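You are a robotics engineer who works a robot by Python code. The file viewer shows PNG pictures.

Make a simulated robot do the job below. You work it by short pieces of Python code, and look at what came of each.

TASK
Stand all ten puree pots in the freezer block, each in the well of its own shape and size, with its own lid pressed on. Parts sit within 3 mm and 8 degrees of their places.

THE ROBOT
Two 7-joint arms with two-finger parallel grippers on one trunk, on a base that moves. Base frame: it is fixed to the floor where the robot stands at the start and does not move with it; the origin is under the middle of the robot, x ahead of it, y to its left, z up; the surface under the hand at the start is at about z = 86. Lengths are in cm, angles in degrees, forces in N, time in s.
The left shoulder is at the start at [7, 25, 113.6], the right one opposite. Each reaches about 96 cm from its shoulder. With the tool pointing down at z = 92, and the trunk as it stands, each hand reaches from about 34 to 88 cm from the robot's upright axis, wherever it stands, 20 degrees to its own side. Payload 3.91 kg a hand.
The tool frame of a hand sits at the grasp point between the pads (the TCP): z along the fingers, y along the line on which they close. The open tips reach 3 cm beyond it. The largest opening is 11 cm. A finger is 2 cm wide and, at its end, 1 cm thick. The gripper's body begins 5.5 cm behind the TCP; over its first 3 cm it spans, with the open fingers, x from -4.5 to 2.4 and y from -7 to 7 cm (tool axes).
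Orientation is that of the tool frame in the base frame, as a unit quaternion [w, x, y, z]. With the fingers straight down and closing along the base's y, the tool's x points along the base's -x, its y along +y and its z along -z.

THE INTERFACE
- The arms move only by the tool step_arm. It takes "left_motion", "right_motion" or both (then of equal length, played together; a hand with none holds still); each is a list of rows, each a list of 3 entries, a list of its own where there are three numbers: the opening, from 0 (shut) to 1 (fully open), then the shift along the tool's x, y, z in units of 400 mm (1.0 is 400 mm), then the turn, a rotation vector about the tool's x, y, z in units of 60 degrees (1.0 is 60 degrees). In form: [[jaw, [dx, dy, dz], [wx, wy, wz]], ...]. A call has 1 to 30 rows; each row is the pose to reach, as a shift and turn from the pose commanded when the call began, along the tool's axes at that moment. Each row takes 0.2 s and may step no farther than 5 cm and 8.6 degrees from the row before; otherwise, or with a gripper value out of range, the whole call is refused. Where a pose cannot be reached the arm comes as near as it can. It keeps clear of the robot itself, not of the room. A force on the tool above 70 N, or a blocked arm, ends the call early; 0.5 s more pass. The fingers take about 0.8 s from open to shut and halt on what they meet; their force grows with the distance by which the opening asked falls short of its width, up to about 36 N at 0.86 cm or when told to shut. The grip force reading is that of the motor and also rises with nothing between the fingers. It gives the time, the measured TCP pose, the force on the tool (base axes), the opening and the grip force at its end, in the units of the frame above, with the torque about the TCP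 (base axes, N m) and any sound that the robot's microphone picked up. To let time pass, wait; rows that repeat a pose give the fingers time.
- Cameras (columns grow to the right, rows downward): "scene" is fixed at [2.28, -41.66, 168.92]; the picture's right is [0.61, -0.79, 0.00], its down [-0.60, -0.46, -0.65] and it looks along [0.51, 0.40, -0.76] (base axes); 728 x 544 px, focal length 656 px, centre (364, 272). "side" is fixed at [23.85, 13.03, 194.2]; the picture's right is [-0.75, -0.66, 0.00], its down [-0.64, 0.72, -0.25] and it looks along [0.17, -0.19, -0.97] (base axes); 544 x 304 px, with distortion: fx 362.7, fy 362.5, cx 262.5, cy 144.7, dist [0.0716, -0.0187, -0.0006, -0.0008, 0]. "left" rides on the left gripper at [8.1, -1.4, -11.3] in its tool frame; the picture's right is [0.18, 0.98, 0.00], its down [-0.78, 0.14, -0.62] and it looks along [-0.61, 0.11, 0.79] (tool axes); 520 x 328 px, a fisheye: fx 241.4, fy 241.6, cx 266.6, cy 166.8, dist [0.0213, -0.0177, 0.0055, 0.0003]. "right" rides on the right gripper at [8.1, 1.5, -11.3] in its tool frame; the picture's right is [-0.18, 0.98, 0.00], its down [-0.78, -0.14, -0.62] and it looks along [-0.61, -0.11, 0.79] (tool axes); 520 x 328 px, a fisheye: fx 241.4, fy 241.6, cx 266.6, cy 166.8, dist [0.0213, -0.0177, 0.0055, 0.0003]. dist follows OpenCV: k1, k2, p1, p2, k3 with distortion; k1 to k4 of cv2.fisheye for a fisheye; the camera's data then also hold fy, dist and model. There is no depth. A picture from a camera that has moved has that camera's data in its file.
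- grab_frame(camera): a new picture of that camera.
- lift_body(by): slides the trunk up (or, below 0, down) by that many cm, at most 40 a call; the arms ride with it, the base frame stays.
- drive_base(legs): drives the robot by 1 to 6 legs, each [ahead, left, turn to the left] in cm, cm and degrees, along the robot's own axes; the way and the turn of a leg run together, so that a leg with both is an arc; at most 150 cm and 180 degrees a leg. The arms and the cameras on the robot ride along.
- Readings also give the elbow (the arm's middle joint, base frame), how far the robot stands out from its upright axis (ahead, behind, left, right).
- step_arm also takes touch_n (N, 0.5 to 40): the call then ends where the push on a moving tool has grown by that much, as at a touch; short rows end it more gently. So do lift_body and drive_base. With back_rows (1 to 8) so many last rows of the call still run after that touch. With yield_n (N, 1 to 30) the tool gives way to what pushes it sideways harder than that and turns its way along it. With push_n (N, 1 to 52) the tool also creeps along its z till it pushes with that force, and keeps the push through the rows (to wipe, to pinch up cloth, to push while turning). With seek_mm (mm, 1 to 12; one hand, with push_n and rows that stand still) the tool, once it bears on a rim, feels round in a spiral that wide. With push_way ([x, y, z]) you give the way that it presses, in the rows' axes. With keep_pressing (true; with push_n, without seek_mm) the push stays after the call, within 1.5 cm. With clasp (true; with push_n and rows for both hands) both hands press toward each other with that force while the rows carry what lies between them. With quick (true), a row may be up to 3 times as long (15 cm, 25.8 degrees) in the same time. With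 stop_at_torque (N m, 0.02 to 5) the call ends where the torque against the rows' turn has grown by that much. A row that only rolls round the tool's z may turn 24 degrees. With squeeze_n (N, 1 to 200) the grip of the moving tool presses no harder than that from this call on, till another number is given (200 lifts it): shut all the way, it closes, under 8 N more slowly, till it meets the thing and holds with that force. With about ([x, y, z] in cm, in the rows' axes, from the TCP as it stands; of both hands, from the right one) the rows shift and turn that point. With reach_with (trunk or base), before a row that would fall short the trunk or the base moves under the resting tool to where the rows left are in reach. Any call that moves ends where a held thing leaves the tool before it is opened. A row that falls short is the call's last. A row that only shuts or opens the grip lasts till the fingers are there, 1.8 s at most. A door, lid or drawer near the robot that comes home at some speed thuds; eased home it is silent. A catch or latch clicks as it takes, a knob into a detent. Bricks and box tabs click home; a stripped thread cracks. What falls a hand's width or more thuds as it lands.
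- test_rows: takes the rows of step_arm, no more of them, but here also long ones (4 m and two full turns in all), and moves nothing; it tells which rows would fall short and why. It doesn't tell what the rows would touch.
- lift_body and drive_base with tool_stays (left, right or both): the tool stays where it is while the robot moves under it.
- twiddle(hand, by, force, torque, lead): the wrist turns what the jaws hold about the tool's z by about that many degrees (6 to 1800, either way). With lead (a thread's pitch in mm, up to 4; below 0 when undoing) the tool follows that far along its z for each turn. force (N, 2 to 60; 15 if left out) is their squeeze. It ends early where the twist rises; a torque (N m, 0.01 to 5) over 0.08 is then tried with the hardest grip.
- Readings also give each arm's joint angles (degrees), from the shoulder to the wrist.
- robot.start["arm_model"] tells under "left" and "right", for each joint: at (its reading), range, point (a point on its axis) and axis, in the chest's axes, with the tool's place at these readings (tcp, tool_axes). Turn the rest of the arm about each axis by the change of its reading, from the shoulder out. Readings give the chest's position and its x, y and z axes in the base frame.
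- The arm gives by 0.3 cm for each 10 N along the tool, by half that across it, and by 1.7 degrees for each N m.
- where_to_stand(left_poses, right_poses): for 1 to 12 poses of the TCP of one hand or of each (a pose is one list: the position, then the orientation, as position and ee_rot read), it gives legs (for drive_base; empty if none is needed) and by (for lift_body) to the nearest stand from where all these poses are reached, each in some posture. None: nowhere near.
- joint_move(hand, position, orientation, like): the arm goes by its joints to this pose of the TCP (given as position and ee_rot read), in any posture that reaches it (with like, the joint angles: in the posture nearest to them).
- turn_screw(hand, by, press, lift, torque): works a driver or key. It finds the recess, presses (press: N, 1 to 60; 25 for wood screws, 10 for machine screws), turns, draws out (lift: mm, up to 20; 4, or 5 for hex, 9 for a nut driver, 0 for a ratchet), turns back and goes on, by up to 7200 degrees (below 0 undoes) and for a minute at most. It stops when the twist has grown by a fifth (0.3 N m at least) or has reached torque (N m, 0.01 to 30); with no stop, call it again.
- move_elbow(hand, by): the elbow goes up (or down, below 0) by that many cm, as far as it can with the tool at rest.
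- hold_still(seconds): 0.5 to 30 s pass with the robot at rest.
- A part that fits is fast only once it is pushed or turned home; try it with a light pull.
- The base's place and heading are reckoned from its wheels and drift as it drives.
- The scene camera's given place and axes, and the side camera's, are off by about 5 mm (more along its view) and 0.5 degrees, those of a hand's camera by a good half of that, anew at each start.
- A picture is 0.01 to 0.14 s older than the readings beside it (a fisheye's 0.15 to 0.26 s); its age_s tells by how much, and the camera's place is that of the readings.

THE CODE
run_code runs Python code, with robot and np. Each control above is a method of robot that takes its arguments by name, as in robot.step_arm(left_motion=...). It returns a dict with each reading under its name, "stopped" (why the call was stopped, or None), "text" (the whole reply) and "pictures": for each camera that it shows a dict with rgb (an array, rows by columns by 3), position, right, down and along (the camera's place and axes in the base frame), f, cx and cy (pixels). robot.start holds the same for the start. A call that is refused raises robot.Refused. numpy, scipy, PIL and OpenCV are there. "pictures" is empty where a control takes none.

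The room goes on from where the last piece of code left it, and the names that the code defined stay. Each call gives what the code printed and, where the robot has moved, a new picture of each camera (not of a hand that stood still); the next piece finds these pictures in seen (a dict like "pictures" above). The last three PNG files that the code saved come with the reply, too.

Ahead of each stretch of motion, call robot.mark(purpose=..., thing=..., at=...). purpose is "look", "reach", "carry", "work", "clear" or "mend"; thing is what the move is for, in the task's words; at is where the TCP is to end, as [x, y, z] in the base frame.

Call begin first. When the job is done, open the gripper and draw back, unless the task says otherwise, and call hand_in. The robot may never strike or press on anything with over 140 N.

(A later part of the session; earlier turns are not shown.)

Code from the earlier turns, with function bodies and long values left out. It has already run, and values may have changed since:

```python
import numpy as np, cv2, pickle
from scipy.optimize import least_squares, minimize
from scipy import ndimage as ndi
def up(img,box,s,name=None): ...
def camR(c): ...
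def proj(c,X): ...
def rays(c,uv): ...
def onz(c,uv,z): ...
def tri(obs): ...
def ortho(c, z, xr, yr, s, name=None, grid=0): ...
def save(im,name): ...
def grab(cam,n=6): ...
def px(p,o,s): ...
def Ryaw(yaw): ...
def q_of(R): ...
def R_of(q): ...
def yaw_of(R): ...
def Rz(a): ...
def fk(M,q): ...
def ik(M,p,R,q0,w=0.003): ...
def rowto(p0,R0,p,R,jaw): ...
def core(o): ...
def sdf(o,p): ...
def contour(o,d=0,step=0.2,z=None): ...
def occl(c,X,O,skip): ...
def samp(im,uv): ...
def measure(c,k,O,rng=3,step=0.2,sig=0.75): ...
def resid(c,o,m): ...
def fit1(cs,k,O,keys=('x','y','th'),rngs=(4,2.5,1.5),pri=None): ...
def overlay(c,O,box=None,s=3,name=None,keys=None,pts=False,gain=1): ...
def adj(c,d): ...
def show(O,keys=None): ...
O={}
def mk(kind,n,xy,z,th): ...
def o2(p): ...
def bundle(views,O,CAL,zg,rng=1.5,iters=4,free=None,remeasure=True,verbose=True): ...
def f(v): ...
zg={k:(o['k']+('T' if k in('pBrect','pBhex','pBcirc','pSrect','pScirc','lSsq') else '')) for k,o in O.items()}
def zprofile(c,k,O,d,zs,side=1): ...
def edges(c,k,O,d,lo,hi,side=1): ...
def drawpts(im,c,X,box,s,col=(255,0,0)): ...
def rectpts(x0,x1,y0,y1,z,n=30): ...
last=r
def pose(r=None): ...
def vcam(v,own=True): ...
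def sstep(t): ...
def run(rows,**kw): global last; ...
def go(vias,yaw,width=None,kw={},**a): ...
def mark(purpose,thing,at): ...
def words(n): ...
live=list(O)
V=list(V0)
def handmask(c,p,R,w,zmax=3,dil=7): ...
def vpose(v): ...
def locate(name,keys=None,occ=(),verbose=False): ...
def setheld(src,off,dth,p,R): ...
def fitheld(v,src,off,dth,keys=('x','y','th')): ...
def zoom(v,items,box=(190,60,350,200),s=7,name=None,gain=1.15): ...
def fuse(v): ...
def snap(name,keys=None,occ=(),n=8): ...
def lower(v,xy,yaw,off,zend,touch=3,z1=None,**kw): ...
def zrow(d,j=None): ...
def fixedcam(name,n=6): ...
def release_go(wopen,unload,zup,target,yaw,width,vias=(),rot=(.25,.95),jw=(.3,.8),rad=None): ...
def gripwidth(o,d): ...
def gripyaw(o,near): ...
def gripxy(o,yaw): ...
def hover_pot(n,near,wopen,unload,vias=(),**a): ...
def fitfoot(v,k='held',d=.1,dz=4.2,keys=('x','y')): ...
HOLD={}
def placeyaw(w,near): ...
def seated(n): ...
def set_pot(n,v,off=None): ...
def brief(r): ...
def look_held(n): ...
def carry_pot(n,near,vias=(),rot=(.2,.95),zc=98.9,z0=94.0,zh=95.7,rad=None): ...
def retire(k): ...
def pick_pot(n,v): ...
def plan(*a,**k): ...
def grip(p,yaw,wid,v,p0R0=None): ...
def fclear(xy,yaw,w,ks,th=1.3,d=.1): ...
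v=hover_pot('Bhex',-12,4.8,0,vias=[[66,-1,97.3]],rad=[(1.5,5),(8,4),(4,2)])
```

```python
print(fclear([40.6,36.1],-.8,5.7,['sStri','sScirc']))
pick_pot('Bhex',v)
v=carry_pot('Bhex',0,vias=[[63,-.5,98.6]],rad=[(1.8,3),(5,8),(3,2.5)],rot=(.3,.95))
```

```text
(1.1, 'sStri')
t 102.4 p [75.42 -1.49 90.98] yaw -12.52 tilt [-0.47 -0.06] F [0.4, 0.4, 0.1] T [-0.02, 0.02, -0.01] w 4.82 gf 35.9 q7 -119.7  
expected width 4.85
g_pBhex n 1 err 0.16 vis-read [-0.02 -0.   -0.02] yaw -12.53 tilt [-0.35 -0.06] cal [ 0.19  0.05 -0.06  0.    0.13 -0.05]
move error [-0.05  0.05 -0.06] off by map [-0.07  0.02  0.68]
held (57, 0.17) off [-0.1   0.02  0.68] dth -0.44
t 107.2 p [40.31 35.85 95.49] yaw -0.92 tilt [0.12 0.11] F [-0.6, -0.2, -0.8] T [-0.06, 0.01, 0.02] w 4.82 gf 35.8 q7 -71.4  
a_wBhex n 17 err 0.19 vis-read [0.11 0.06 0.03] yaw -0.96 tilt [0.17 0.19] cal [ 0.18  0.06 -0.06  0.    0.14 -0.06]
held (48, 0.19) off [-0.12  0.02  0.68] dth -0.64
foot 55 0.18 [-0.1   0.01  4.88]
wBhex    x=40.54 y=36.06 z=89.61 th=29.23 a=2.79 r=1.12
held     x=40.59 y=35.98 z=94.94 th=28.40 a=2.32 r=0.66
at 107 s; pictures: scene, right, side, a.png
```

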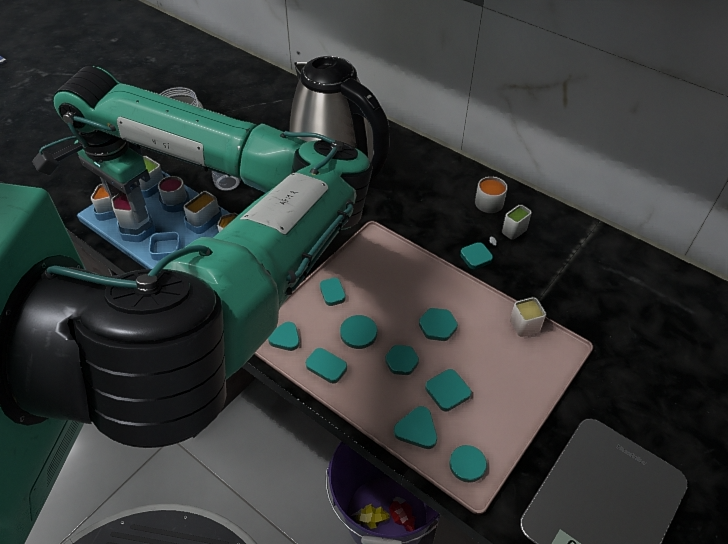

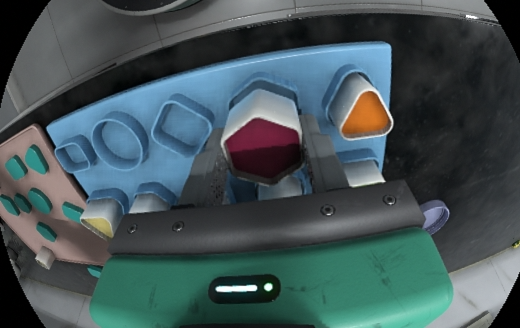

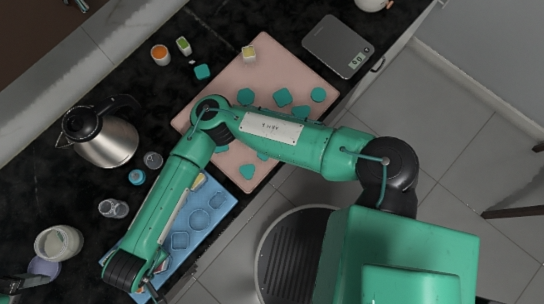

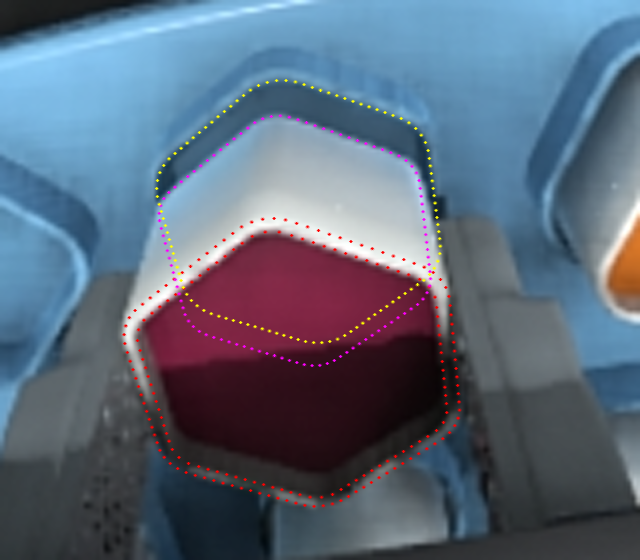

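```python
HOLD['yaw']=-.6
set_pot('Bhex',v)
v=hover_pot('Ssq',-35,5.7,0)
print(fclear([40.45,28.7],-45.8,4.8,['sBhex','sBrect','sScirc']))
```

```text
t 109.4 p [40.47 35.95 93.  ] yaw -0.34 tilt [ 0.23 -0.12] F [-1.4, 1.5, 0.1] T [0.04, 0.08, -0.01] w 4.82 gf 35.9 q7 -72.9 stopped in row 8 (right hand): the force on the tool changed by as much as was asked; the  
above seat by -0.14
t 115.0 p [ 64.2  -26.24  95.26] yaw -35.02 tilt [-0.25 -0.04] F [0.2, -0.3, -0.3] T [-0.02, 0.03, 0.02] w 5.73 gf 0.0 q7 -107.6  
h_pSsq n 4 err 0.17 vis-read [ 0.01 -0.06 -0.03] yaw -35.03 tilt [-0.21 -0.07] cal [ 0.18  0.06 -0.05 -0.    0.14 -0.06]
pSsq     x=64.19 y=-26.23 z=90.79 th=55.13 a=1.81 r=0.60
(1.79, 'sBhex')
at 115 s; pictures: scene, right, side, a.png
```

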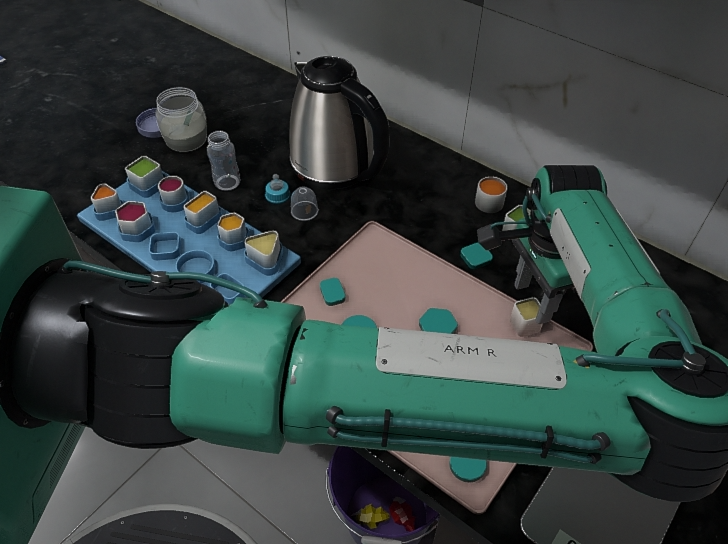

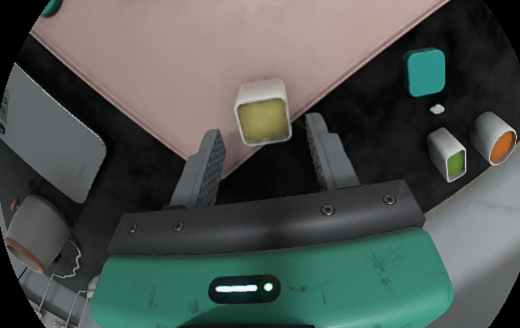

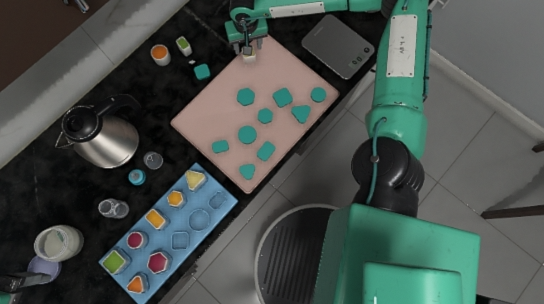

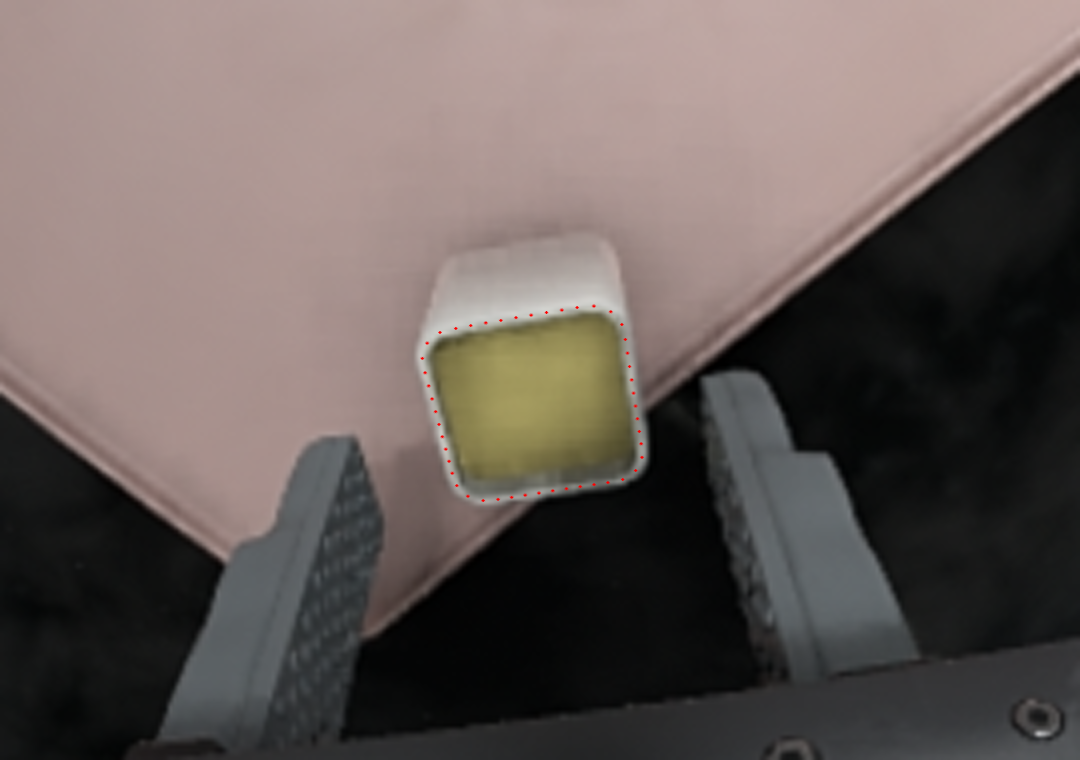

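```python
pick_pot('Ssq',v)
v=carry_pot('Ssq',-45,vias=[[41.5,8,96.3]],zc=None,rad=[(1.8,3),(10,8)])
```

```text
t 117.1 p [ 63.95 -26.27  91.52] yaw -34.55 tilt [-0.04  0.25] F [-0.6, 0.2, 0.1] T [0.0, -0.04, 0.0] w 3.79 gf 36.1 q7 -108.0  
expected width 3.83
g_pSsq n 3 err 0.18 vis-read [ 0.02  0.04 -0.02] yaw -34.56 tilt [-0.08  0.3 ] cal [ 0.19  0.06 -0.05  0.01  0.13 -0.06]
move error [-0.19  0.06  0.02] off by map [-0.19  0.11  0.77]
held (43, 0.33) off [-0.25  0.02  0.77] dth 0.52
t 121.9 p [40.49 28.73 95.3 ] yaw -45.65 tilt [ 0.08 -0.41] F [-0.5, 0.2, -0.2] T [0.01, 0.02, 0.0] w 3.79 gf 36.1 q7 -25.6  
a_wSsq n 7 err 0.17 vis-read [-0.    0.08 -0.02] yaw -45.64 tilt [ 0.06 -0.36] cal [ 0.17  0.06 -0.06  0.01  0.14 -0.07]
held (30, 0.26) off [-0.25  0.02  0.77] dth 0.34
foot 43 0.21 [-0.25  0.01  4.97]
wSsq     x=40.43 y=28.67 z=89.61 th=44.18 a=2.28 r=1.07
held     x=40.67 y=28.74 z=94.63 th=44.70 a=1.81 r=0.60
at 122 s; pictures: scene, right, side, a.png
```

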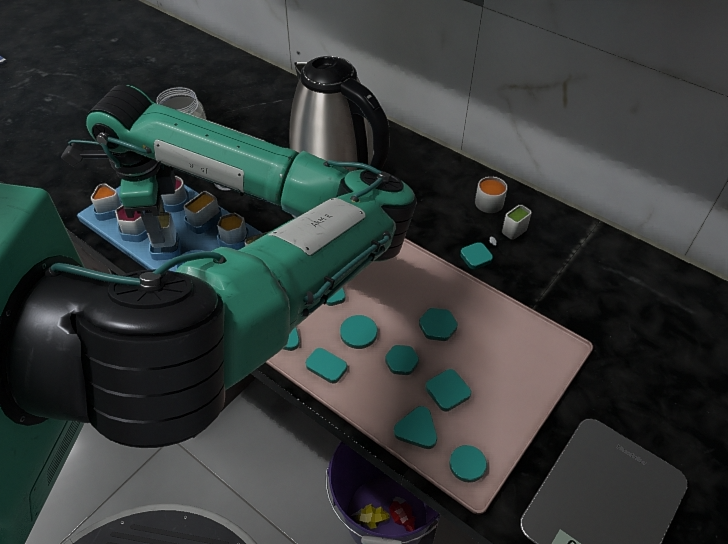

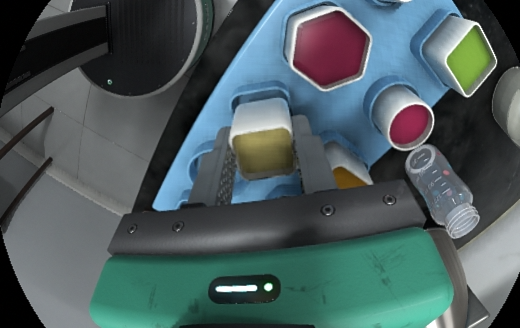

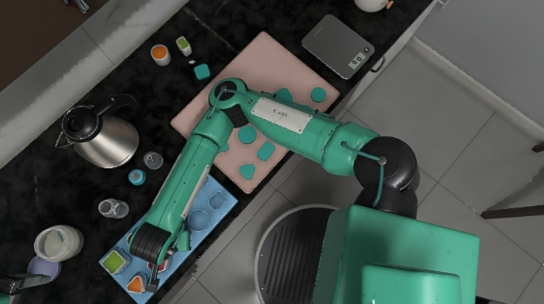

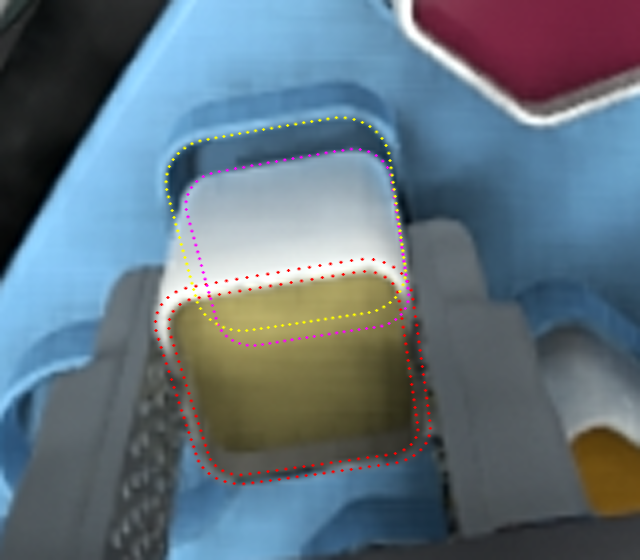

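```python
print(fclear([O['pBcirc']['x'],O['pBcirc']['y']],-10,6.9,['pSrect']))
HOLD['yaw']=-45.9
set_pot('Ssq',v)
v=hover_pot('Bcirc',-10,4.8,0,vias=[[66,-5,97.3]],rad=[(1.5,5),(8,8),(5,2)])
print(fclear([40.35,21.3],-35,6.0,['sSsq','sShex','sBrect']))
```

```text
(1.38, 'pSrect')
t 124.0 p [40.17 28.79 93.16] yaw -46.16 tilt [0.09 0.21] F [-0.7, 0.3, -0.3] T [-0.01, -0.01, 0.0] w 3.79 gf 35.5 q7 -25.7 stopped in row 8 (right hand): the force on the tool changed by as much as was asked; the  
above seat by -0.08
t 129.6 p [84.86 -7.91 94.81] yaw -9.98 tilt [0. 0.] F [-0.9, -0.4, -0.2] T [-0.01, 0.0, -0.01] w 6.94 gf 0.0 q7 -141.6  
h_pBcirc n 3 err 0.02 vis-read [-0.04 -0.07 -0.01] yaw -10.06 tilt [-0.06 -0.08] cal [ 0.17  0.06 -0.06  0.01  0.14 -0.07]
pBcirc   x=84.91 y=-7.85 z=90.38 th=0.00 a=2.47 r=0.00
(1.52, 'sSsq')
at 130 s; pictures: scene, right, side, a.png
```

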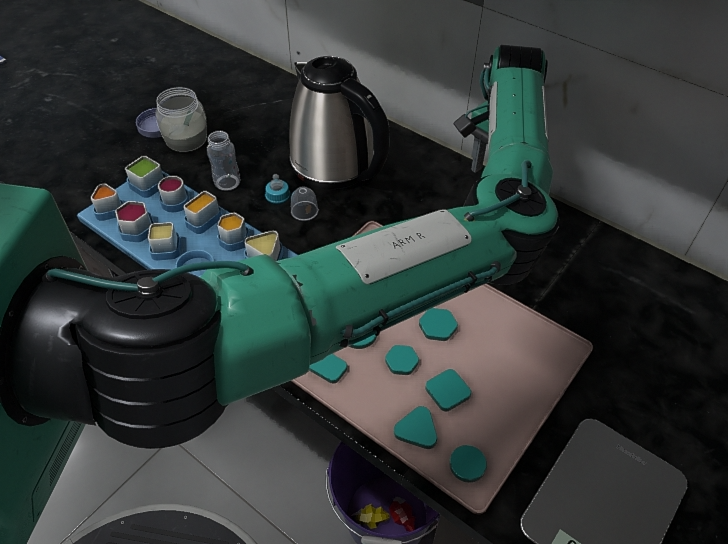

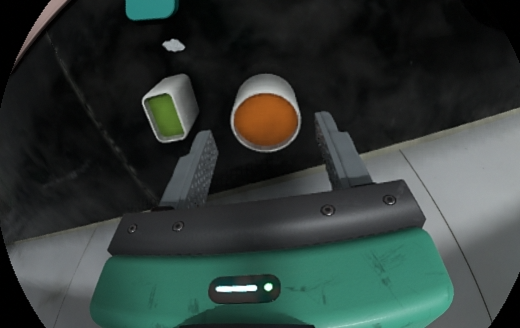

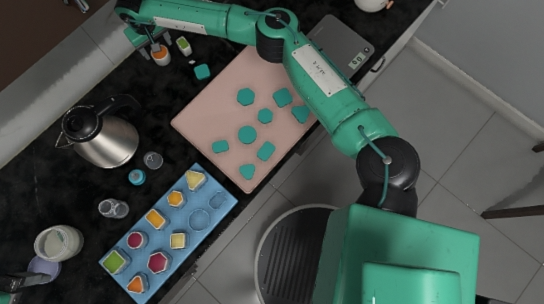

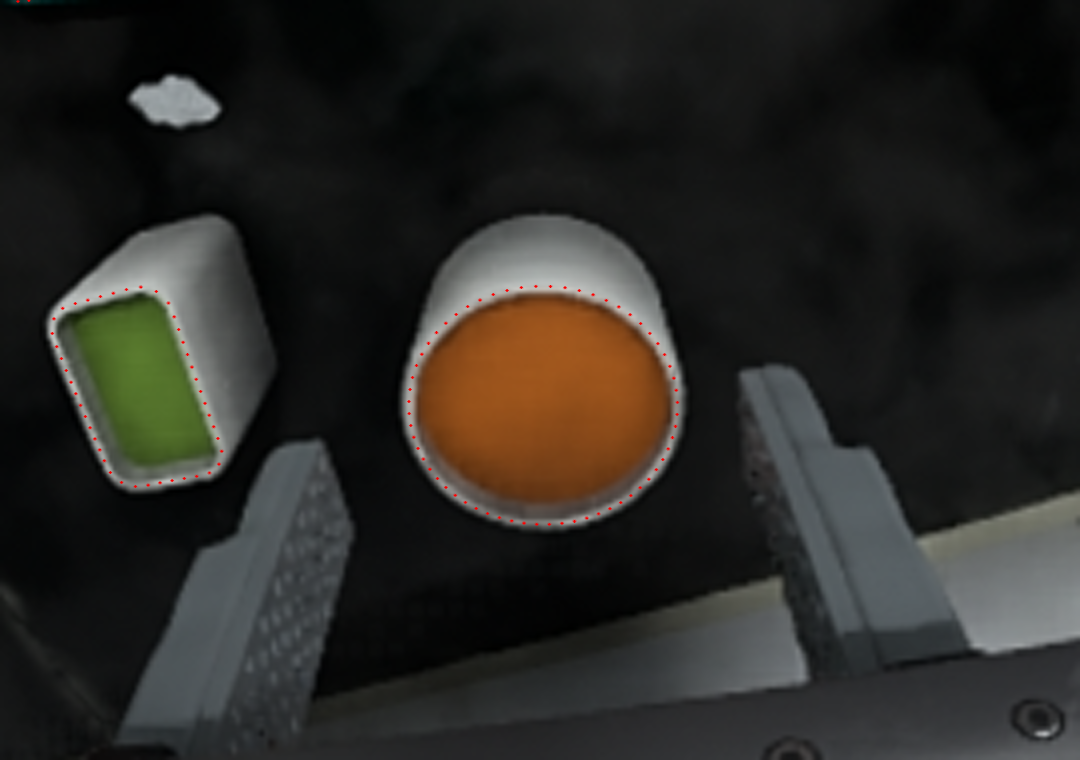

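```python
pick_pot('Bcirc',v)
v=carry_pot('Bcirc',-30,vias=[[62,-1,98.6]],rad=[(1.8,3),(8,8),(3,2.5)])
```

```text
t 131.7 p [84.98 -7.88 91.32] yaw -9.98 tilt [-0.12 -0.1 ] F [-0.8, 0.4, 1.6] T [-0.09, -0.06, -0.03] w 5.08 gf 35.9 q7 -142.9  
expected width 5.14
g_pBcirc n 2 err 0.18 vis-read [-0.07  0.04 -0.02] yaw -10.06 tilt [-0.2  -0.09] cal [ 0.18  0.06 -0.06  0.01  0.14 -0.06]
move error [0.02 0.1  0.18] off by map [-0.01 -0.04  0.93]
held (67, 0.17) off [-0.01  0.02  0.93] dth 0.00
t 136.7 p [40.24 21.13 95.62] yaw -29.91 tilt [0.14 0.08] F [-0.6, 0.5, -0.8] T [0.01, -0.01, 0.02] w 5.08 gf 36.0 q7 -40.2  
a_wBcirc n 14 err 0.18 vis-read [-0.03  0.1  -0.04] yaw -29.93 tilt [0.04 0.03] cal [ 0.17  0.05 -0.07  0.01  0.14 -0.07]
held (61, 0.18) off [-0.01  0.01  0.92] dth -0.00
foot 65 0.23 [-0.02  0.02  5.12]
wBcirc   x=40.32 y=21.28 z=89.62 th=-0.70 a=2.93 r=0.42
held     x=40.23 y=21.23 z=94.66 th=-19.90 a=2.47 r=0.00
at 137 s; pictures: scene, right, side, a.png
```

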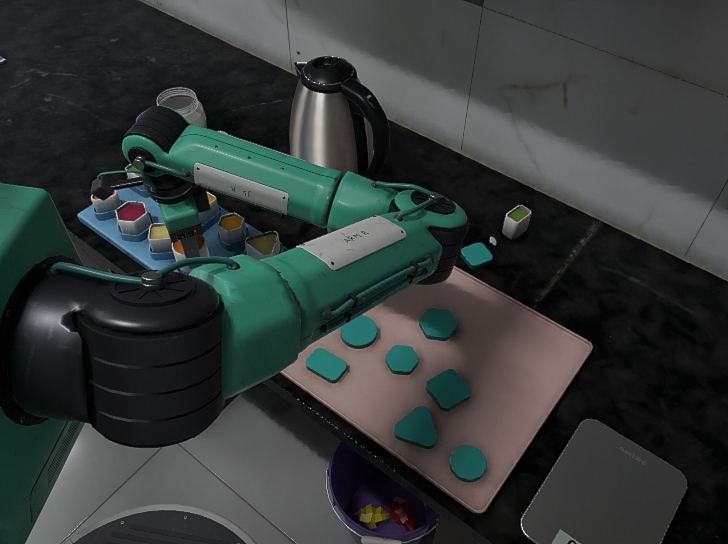

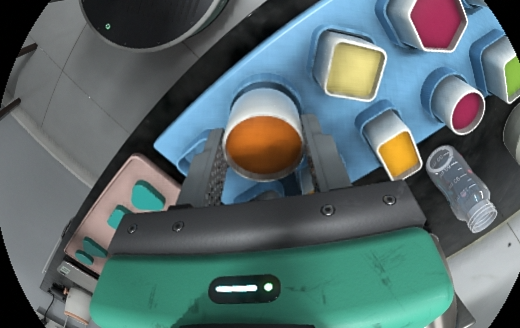

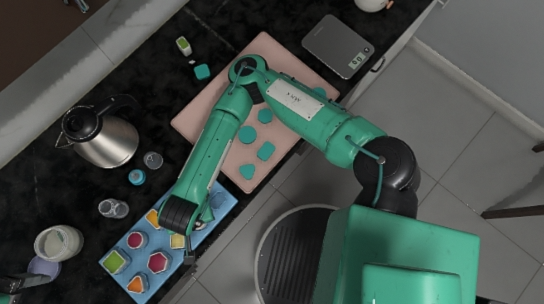

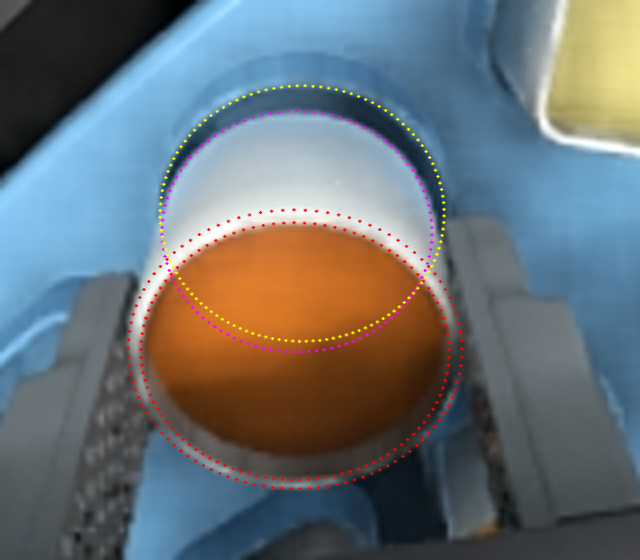

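```python
set_pot('Bcirc',v)
v=hover_pot('Srect',-10,6.0,0,vias=[[64,-4,97.3]],rad=[(1.5,5),(8,8),(5,2)])
print(fclear([40.2,13.9],-90.8,3.8,['sBtri','sBcirc']))
```

```text
t 138.8 p [40.24 21.23 93.23] yaw -29.91 tilt [0.14 0.08] F [0.2, 1.4, -0.3] T [0.03, 0.01, 0.0] w 5.08 gf 35.9 q7 -41.1 stopped in row 8 (right hand): the force on the tool changed by as much as was asked; the  
above seat by -0.16
t 143.9 p [ 81.59 -14.96  95.12] yaw -11.36 tilt [-0.13 -0.1 ] F [1.0, -0.3, -0.1] T [-0.01, -0.01, 0.05] w 4.66 gf 0.1 q7 -139.7  
h_pSrect n 2 err 0.18 vis-read [-0.02 -0.04 -0.02] yaw -11.40 tilt [-0.07 -0.15] cal [ 0.17  0.05 -0.07  0.01  0.14 -0.07]
pSrect   x=81.61 y=-14.91 z=90.38 th=-11.14 a=2.03 b=1.30 r=0.60
(3.39, 'sBtri')
at 144 s; pictures: scene, right, side, a.png
```

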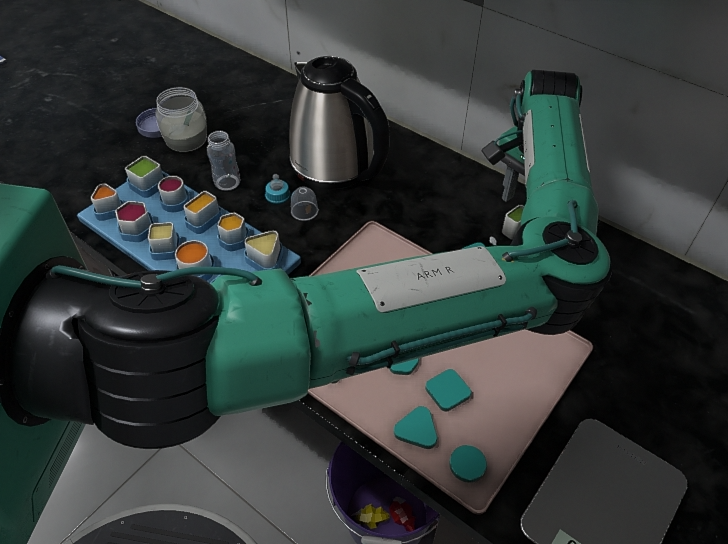

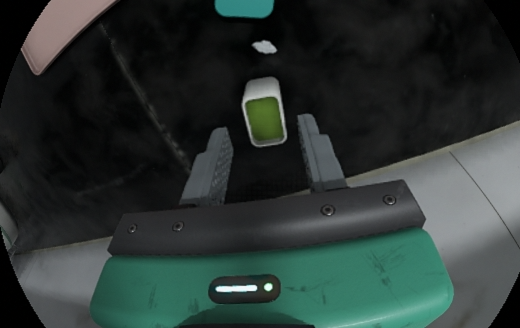

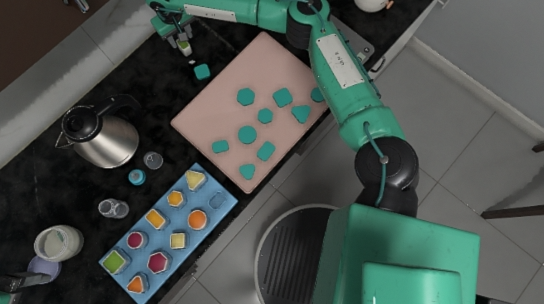

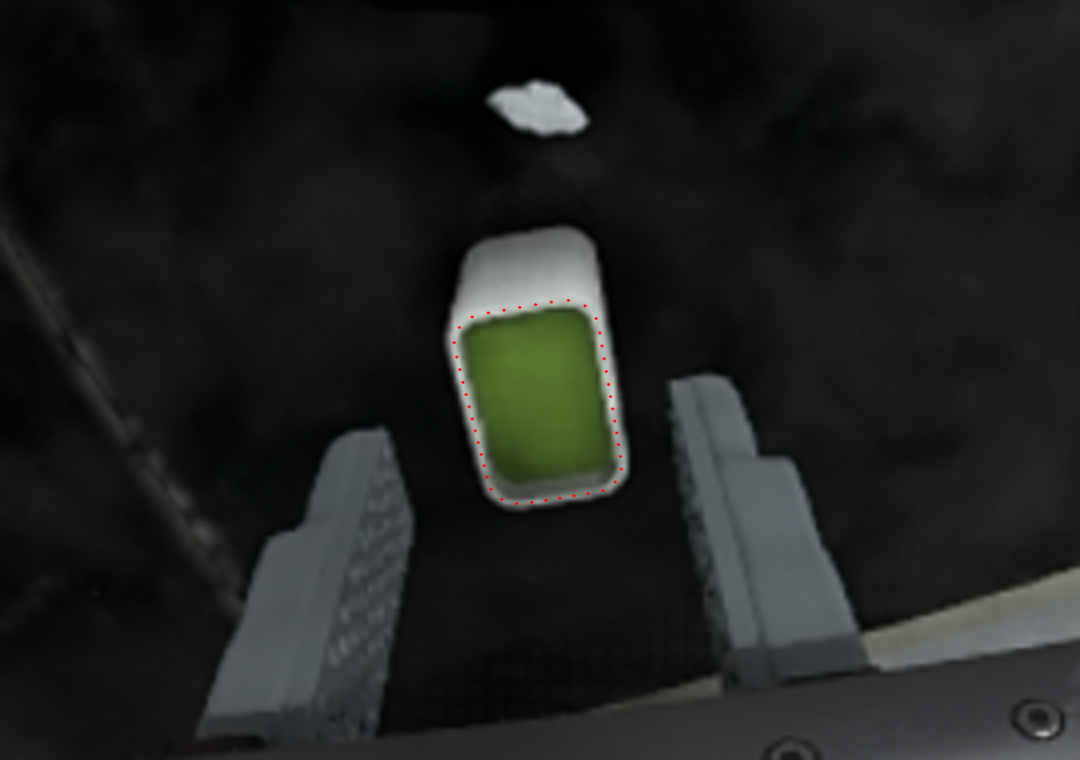

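```python
pick_pot('Srect',v)
v=carry_pot('Srect',-90,vias=[[42,5,96.3]],zc=None,rad=[(1.8,3),(10,7)],rot=(.1,.9))
```

```text
t 145.7 p [ 81.62 -14.98  91.23] yaw -10.91 tilt [0.14 0.22] F [0.1, -0.2, 0.0] T [0.01, -0.01, 0.02] w 2.73 gf 35.6 q7 -141.2  
expected width 2.81
g_pSrect n 1 err 0.18 vis-read [-0.07  0.08 -0.02] yaw -10.89 tilt [-0.    0.29] cal [ 0.17  0.05 -0.07  0.    0.14 -0.07]
move error [-0.02  0.06  0.07] off by map [-0.04 -0.01  0.82]
held (29, 0.17) off [-0.06  0.02  0.82] dth 0.18
t 150.5 p [40.12 14.05 95.44] yaw -90.73 tilt [ 0.16 -0.16] F [-0.3, 0.3, -0.3] T [0.02, 0.0, 0.02] w 2.73 gf 35.9 q7 18.1  
a_wSrect n 7 err 0.19 vis-read [ 0.05 -0.04 -0.01] yaw -90.79 tilt [ 0.18 -0.26] cal [ 0.2   0.04 -0.07  0.01  0.14 -0.07]
held (21, 0.16) off [-0.05  0.02  0.83] dth -0.17
foot 44 0.18 [-0.05  0.03  5.03]
wSrect   x=40.22 y=13.92 z=89.61 th=89.21 a=2.49 b=1.77 r=1.07
held     x=40.17 y=13.90 z=94.66 th=-90.97 a=2.03 b=1.31 r=0.60
at 150 s; pictures: scene, right, side, a.png
```

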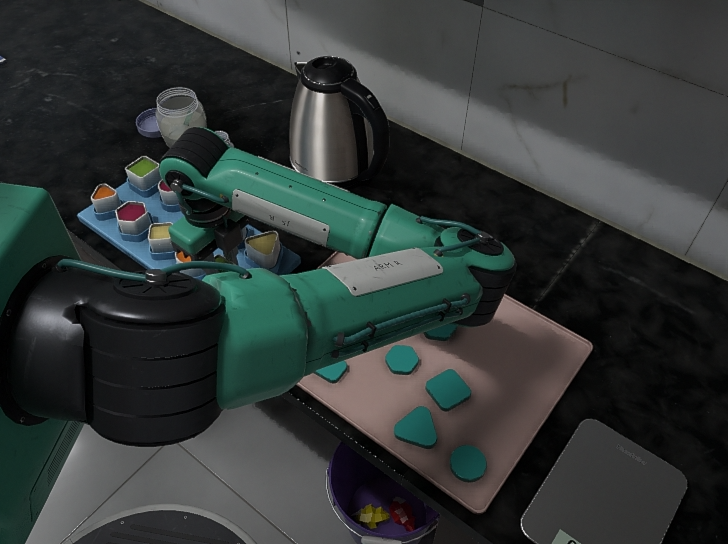

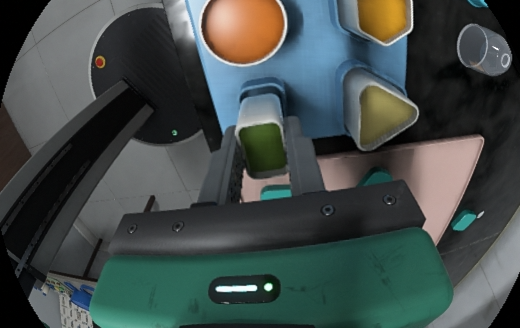

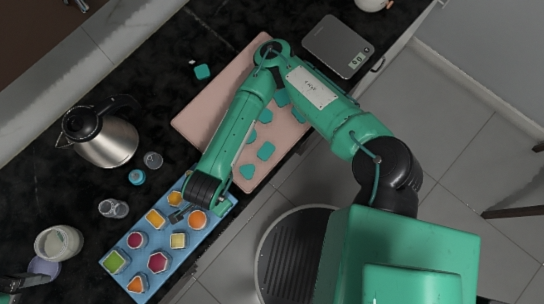

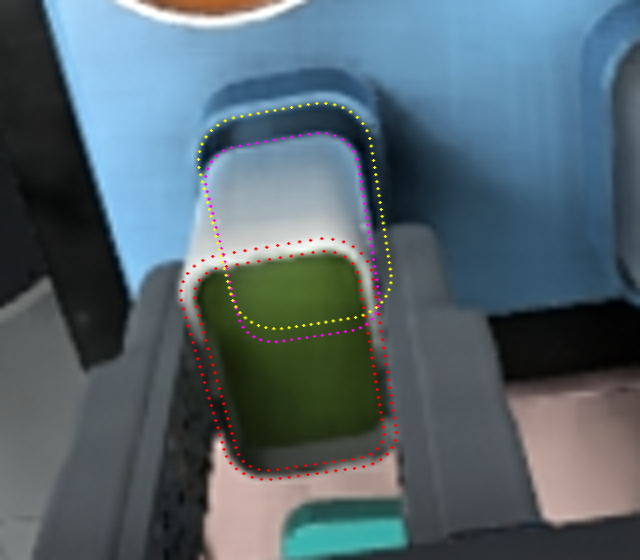

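```python
lib14=r'''
def hover_lid(n,near,wopen,unload,vias=(),zup=98.3,**a):
    o=O['l'+n]; yaw=gripyaw(o,near); xy=gripxy(o,yaw); wd=gripwidth(o,0)+1.3
    others=[k for k in live if k[0]=='l' and k!='l'+n]
    if others: fc=fclear(xy,yaw,wd,others,1.05,0); print('finger room',fc); assert fc[0]>.3
    mark('reach',words(n)+' lid',[*xy,o['z']+2.3])
    release_go(wopen,unload,zup,[*xy,o['z']+4.5],yaw,wd,vias,**a)
    v=locate('h_l'+n); show(O,['l'+n]); overlay(vcam(v),O,(160,30,370,180),3,'a.png',keys=live); return v
'''
open('lib.py','a').write(lib14); exec(lib14)
for vv in V[4:]:
    if vv['name'] in('g_pBrect','c_wBrect','g_pStri','h_pBhex','h_pShex','g_pSsq'): print(vv['name'],[(k,edges(vcam(vv),k,O,0,-.4,1.6)) for k in vv['ms'] if k[0]=='l'][:4])
set_pot('Srect',v)
v=hover_lid('Srect',-125,3.8,0,zup=97.3,rad=[(1,4),(7,4)])
```

```text
g_pBrect [('lSrect', [(0.04, 7.0), (0.96, 9.5)]), ('lBcirc', [(0.0, 6.9), (0.98, 10.6)]), ('lShex', [(0.06, 7.3), (0.96, 9.1)]), ('lStri', [(0.0, 7.8), (0.96, 9.8)])]
c_wBrect [('lSrect', [(0.0, 6.5), (0.92, 8.5)]), ('lBcirc', [(0.02, 5.9), (0.94, 8.3)]), ('lBhex', [(0.02, 3.0), (0.92, 6.7)]), ('lStri', [(0.0, 6.6), (0.92, 9.2)])]
g_pStri [('lBcirc', [(0.1, 4.2), (1.04, 6.1)]), ('lShex', [(0.02, 7.0), (0.98, 10.0)]), ('lBsq', [(0.02, 6.7), (0.96, 10.4)]), ('lBhex', [(0.0, 5.5), (0.92, 7.3)])]
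h_pShex [('lSsq', [(0.04, 9.4)])]
h_pBhex [('lSsq', [(0.04, 5.7), (1.0, 2.4)])]
g_pSsq [('lSsq', [(0.04, 9.4)])]
t 152.5 p [40.32 13.94 93.28] yaw -91.13 tilt [-0.24  0.25] F [0.1, 0.7, -1.3] T [-0.01, 0.0, -0.03] w 2.73 gf 35.7 q7 17.2 stopped in row 8 (right hand): the force on the tool changed by as much as was asked; the  
above seat by -0.01
finger room (5.03, 'lBcirc')
t 155.4 p [50.92  1.51 91.94] yaw -123.44 tilt [ 0.06 -0.36] F [0.4, -0.2, 0.5] T [0.0, 0.01, 0.02] w 4.44 gf 0.1 q7 26.0  
h_lSrect n 7 err 0.18 vis-read [0.02 0.06 0.04] yaw -123.44 tilt [ 0.03 -0.3 ] cal [ 0.18  0.03 -0.08  0.01  0.13 -0.06]
lSrect   x=50.97 y=1.51 z=87.35 th=56.40 a=2.40 b=1.67 r=1.02
at 155 s; pictures: scene, right, side, a.png
```

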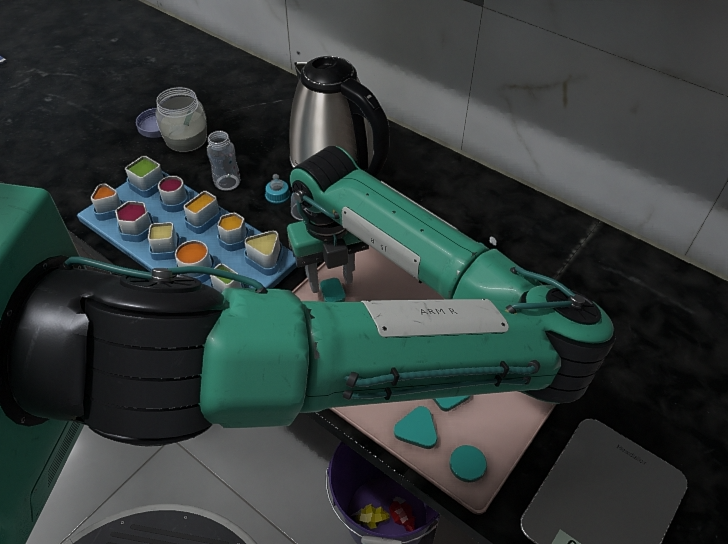

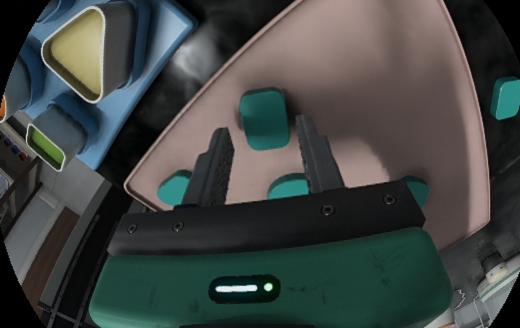

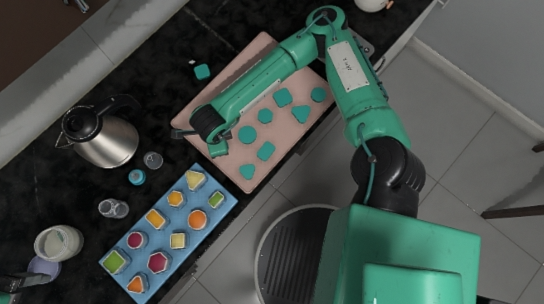

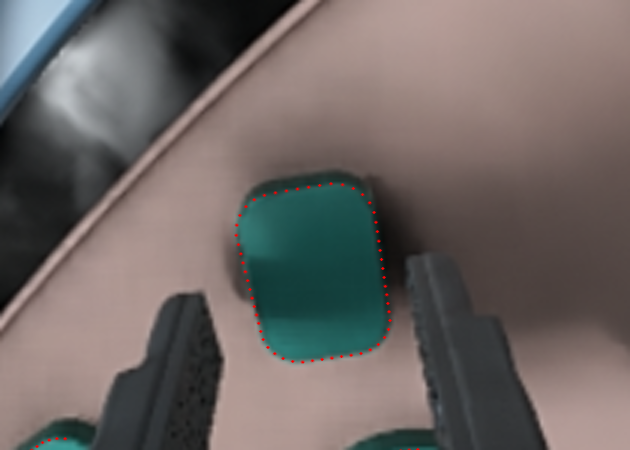

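```python
lib15=r'''
def fitlid(v,n,off,dth,keys=('x','y','th')):
    """silhouette of the held lid: teal against the rest; top edge on far sides, lower edge on near sides"""
    p,R=vpose(v); setheld('l'+n,off,dth,p,R); o=O['held']; c=vcam(v); im=c['rgb']
    keys=[a for a in keys if not(o['s']=='circ' and a=='th')]; v0=np.array([o[a] for a in keys]); sg=np.array([dict(x=.3,y=.3,z=.3,th=2)[a] for a in keys])
    cy=np.minimum(im[...,1],im[...,2]+15)-im[...,0]-1.5*np.maximum(im[...,2]-im[...,1],0); cy=np.dstack([cy]*3)
    for rng in(4,2,1.5):
        X,N=contour(o,0,.1); e=c['position']-X; near=(e*N).sum(1)>0; dz=near*.97; X=X-dz[:,None]*[0,0,1]
        T=(X-p)@R; ok=~((abs(T[:,0]+.2)<1.55)&(abs(T[:,1])>v['w']/2-.35)); X,N,dz=X[ok],N[ok],dz[ok]
        uv=proj(c,X); nn=proj(c,X+N*.01)-uv; g=np.linalg.norm(nn,axis=1)/.01; nn/=g[:,None]*.01
        s=np.arange(-rng-2,rng+2.01,.125); P=uv[:,None]+nn[:,None]*s[None,:,None]
        G=ndi.gaussian_filter1d(samp(im,P),5,axis=1,order=1)[:,16:-16]; Gc=-ndi.gaussian_filter1d(samp(cy,P)[...,0],5,axis=1,order=1)[:,16:-16]
        S=np.where(dz[:,None]>0,G[...,0],np.maximum(Gc,G[...,0])); j=S.argmax(1); ok=(S.max(1)>.8)&(j>0)&(j<S.shape[1]-1)
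        m=(uv+nn*s[16:-16][j][:,None])[ok]
        def f(u):
            oo=dict(o,**dict(zip(keys,u))); return np.r_[sdf(oo,onz(c,m,oo['z']-dz[ok]))*g[ok],(u-v0)/sg*.5]
        r=least_squares(f,[o[a] for a in keys],loss='cauchy',f_scale=.5,x_scale=sg); o.update(zip(keys,map(float,r.x)))
    off2=R.T@(np.array([o['x'],o['y'],o['z']])-p); print('lid',ok.sum(),round(1.48*np.median(abs(r.fun)),2),'off',off2.round(2),'dth %.2f'%(o['th']-yaw_of(R)-dth)); return off2,o['th']-yaw_of(R)
def pick_lid(n,v):
    o=O['l'+n]; yaw=gripyaw(o,yaw_of(v['R'])); xy=gripxy(o,yaw)-.02*Ryaw(yaw)[:2,1]; oy=(np.array([o['x'],o['y']])-xy)@Ryaw(yaw)[:2,1]; tgt=np.r_[xy,o['z']+2.25]
    grip(tgt,yaw,0,v); print('expected width %.2f'%gripwidth(o,0))
    assert abs(last['right_grip_width']-gripwidth(o,0))<.4 and not last['stopped'] and last['right_finger_force']>9
    live.remove('l'+n); O['held']=dict(o); g=locate('g_l'+n,occ=['held']); p,R=vpose(g)
    off=R.T@(np.array([o['x'],o['y'],o['z']])-p); print('move error',(p-tgt).round(2),'off by map',off.round(2)); off[1]=oy
    HOLD.update(n=n,off=off,dth=o['th']-yaw,g=g); fitlid(g,n,off,HOLD['dth'])
def look_lid(n,name='a_s'):
    off=HOLD['off']; setheld('l'+n,off,HOLD['dth'],*pose()); v=locate(name+n,occ=['held'])
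    off[2]=vpose(HOLD['g'])[0][2]-O['l'+n]['z']
    HOLD['rim'],HOLD['dth2']=fitlid(v,n,off,HOLD['dth']); show(O,['held','s'+n,'w'+n])
    zoom(v,[('held',0,0,(255,0,0)),('held',0,.97,(255,0,255)),('s'+n,0,0,(0,0,255))],(190,70,350,190),s=5,name='a.png',gain=1.3); return v
def carry_lid(n,near,vias=(),rot=(.15,.9),zc=97.8,z0=92.5,rad=None):
    w=O['s'+n]; yaw=placeyaw(w,near); off=HOLD['off']; t=np.array([w['x'],w['y'],0])-Ryaw(yaw)@np.r_[off[:2],0]; p,_=vpose(HOLD['g']); HOLD['yaw']=yaw
    zh=92.42+.97+off[2]+.7
    mark('carry',words(n)+' lid',[t[0],t[1],zh-.7])
    go([[p[0],p[1],z0]]+list(vias)+[[t[0],t[1],zc],[t[0],t[1],zh]],yaw,rad=rad or [(2,3)]+[(5,5)]*len(vias)+[(4,1.4)],rot=rot,acc=1.2,vmax=4.5,p0R0=vpose(HOLD['g']))
    assert not last['stopped']
    return look_lid(n)
'''
open('lib.py','a').write(lib15); exec(lib15)
for k in O:
    if O[k]['k']=='lid': O[k]['h']=.97
for k in live:
    if k[0]=='s': zg[k]='seat'
show(O,[k for k in live if k[0]=='s'])
pick_lid('Srect',v)
v=carry_lid('Srect',-90,z0=96.5,rad=[(4,4),(4,1.4)])
```

```text
sBrect   x=49.05 y=28.51 z=92.41 th=-0.68 a=2.47 b=1.53 r=0.62
sStri    x=40.67 y=43.41 z=92.40 th=-0.81 a=1.55 r=0.89
sBsq     x=49.16 y=43.26 z=92.42 th=-0.19 a=2.21 r=0.58
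sBtri    x=48.76 y=13.76 z=92.43 th=179.20 a=1.89 r=0.87
sScirc   x=49.12 y=35.88 z=92.40 th=-0.70 a=2.01 r=0.00
sShex    x=48.86 y=21.07 z=92.48 th=-1.15 a=1.88 r=0.61
sBhex    x=40.53 y=35.98 z=92.42 th=29.31 a=2.31 r=0.64
sSsq     x=40.34 y=28.58 z=92.70 th=43.89 a=1.77 r=0.59
sBcirc   x=40.38 y=21.24 z=92.57 th=-0.70 a=2.43 r=0.00
sSrect   x=40.25 y=13.94 z=92.46 th=89.26 a=2.01 b=1.29 r=0.61
t 157.0 p [51.02  1.46 89.5 ] yaw -123.79 tilt [0.2  0.11] F [-0.6, -0.5, -0.3] T [-0.01, -0.01, -0.01] w 3.28 gf 35.9 q7 25.9  
expected width 3.34
g_lSrect n 3 err 0.19 vis-read [ 0.01  0.04 -0.03] yaw -123.89 tilt [0.28 0.02] cal [ 0.18  0.03 -0.09  0.    0.13 -0.06]
move error [ 0.04  0.03 -0.12] off by map [-0.07 -0.01  2.12]
lid 75 0.19 off [-0.09 -0.    2.12] dth 0.02
t 159.5 p [40.23 13.91 96.2 ] yaw -90.97 tilt [-0.32  0.33] F [0.5, -0.2, 0.1] T [-0.01, 0.02, 0.02] w 3.28 gf 36.0 q7 18.2  
a_sSrect n 7 err 0.18 vis-read [ 0.02 -0.03  0.02] yaw -90.95 tilt [-0.27  0.19] cal [ 0.18  0.02 -0.09  0.    0.14 -0.06]
lid 73 0.37 off [-0.08  0.01  2.12] dth 0.71
wSrect   x=40.19 y=13.91 z=89.61 th=89.27 a=2.49 b=1.77 r=1.07
held     x=40.22 y=13.85 z=94.12 th=89.79 a=2.40 b=1.67 r=1.02
sSrect   x=40.19 y=13.96 z=92.42 th=89.03 a=2.02 b=1.30 r=0.61
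at 160 s; pictures: scene, right, side, a.png
```

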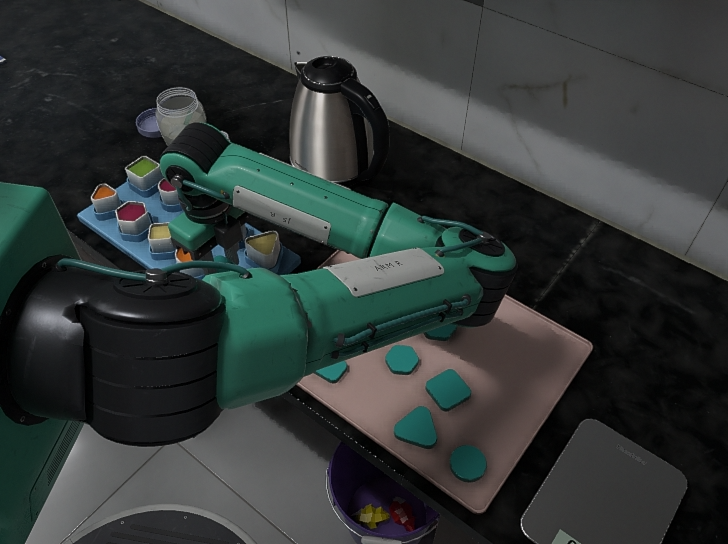

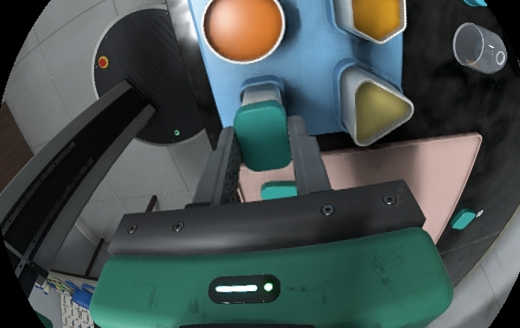

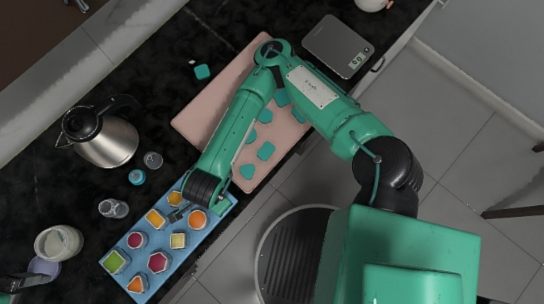

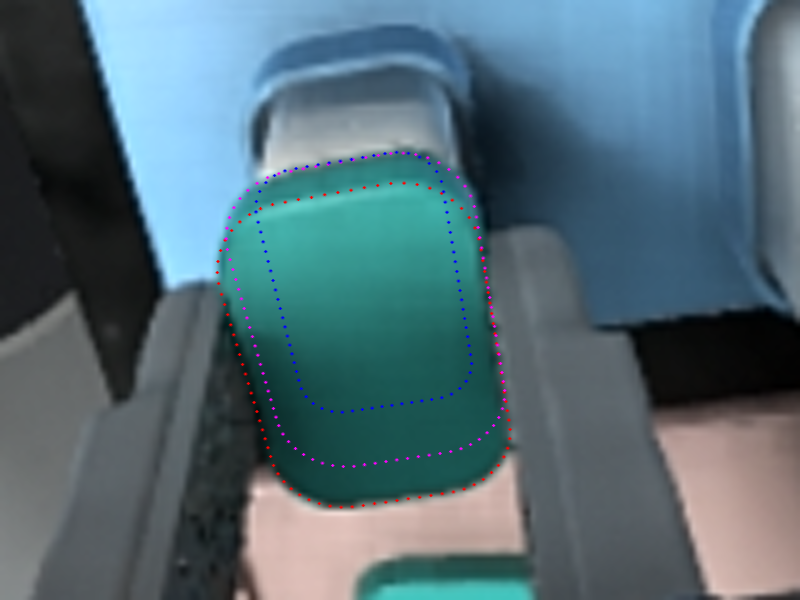

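```python
s=O['sSrect']
lower(v,[s['x'],s['y']],-90.95,HOLD['rim'],94.3,touch=4,z1=vpose(v)[0][2]-.3)
print('lid top above rim',pose()[0][2]-HOLD['off'][2]-s['z'])
v=look_lid('Srect','t_s'); show(O,[k for k in live if k[0]=='s'])
```

```text
t 161.1 p [40.23 13.94 94.77] yaw -90.81 tilt [ 0.08 -0.24] F [0.1, 0.2, 0.2] T [-0.02, 0.03, -0.01] w 3.28 gf 35.8 q7 17.6 stopped in row 5 (right hand): the force on the tool changed by as much as was asked; the  
lid top above rim 0.22210403727311245
t_sSrect n 6 err 0.19 vis-read [ 0.02 -0.04 -0.01] yaw -90.90 tilt [ 0.02 -0.27] cal [ 0.19  0.02 -0.08  0.    0.13 -0.06]
lid 73 0.38 off [-0.12  0.01  2.13] dth 0.28
wSrect   x=40.19 y=13.92 z=89.61 th=89.27 a=2.49 b=1.77 r=1.07
held     x=40.21 y=13.81 z=92.63 th=89.41 a=2.40 b=1.67 r=1.01
sSrect   x=40.18 y=13.97 z=92.42 th=89.04 a=2.02 b=1.30 r=0.61
sBrect   x=49.04 y=28.52 z=92.42 th=-0.67 a=2.47 b=1.53 r=0.62
sStri    x=40.67 y=43.42 z=92.42 th=-0.78 a=1.55 r=0.89
sBsq     x=49.16 y=43.26 z=92.42 th=-0.19 a=2.21 r=0.58
sBtri    x=48.76 y=13.77 z=92.42 th=179.23 a=1.90 r=0.87
sScirc   x=49.10 y=35.89 z=92.42 th=-0.70 a=2.01 r=0.00
sShex    x=48.88 y=21.07 z=92.42 th=-1.22 a=1.89 r=0.61
sBhex    x=40.52 y=35.99 z=92.42 th=29.31 a=2.31 r=0.63
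sSsq     x=40.46 y=28.63 z=92.42 th=43.89 a=1.81 r=0.60
sBcirc   x=40.36 y=21.24 z=92.42 th=-0.70 a=2.45 r=0.00
sSrect   x=40.18 y=13.97 z=92.42 th=89.04 a=2.02 b=1.30 r=0.61
at 161 s; pictures: scene, right, side, a.png
```

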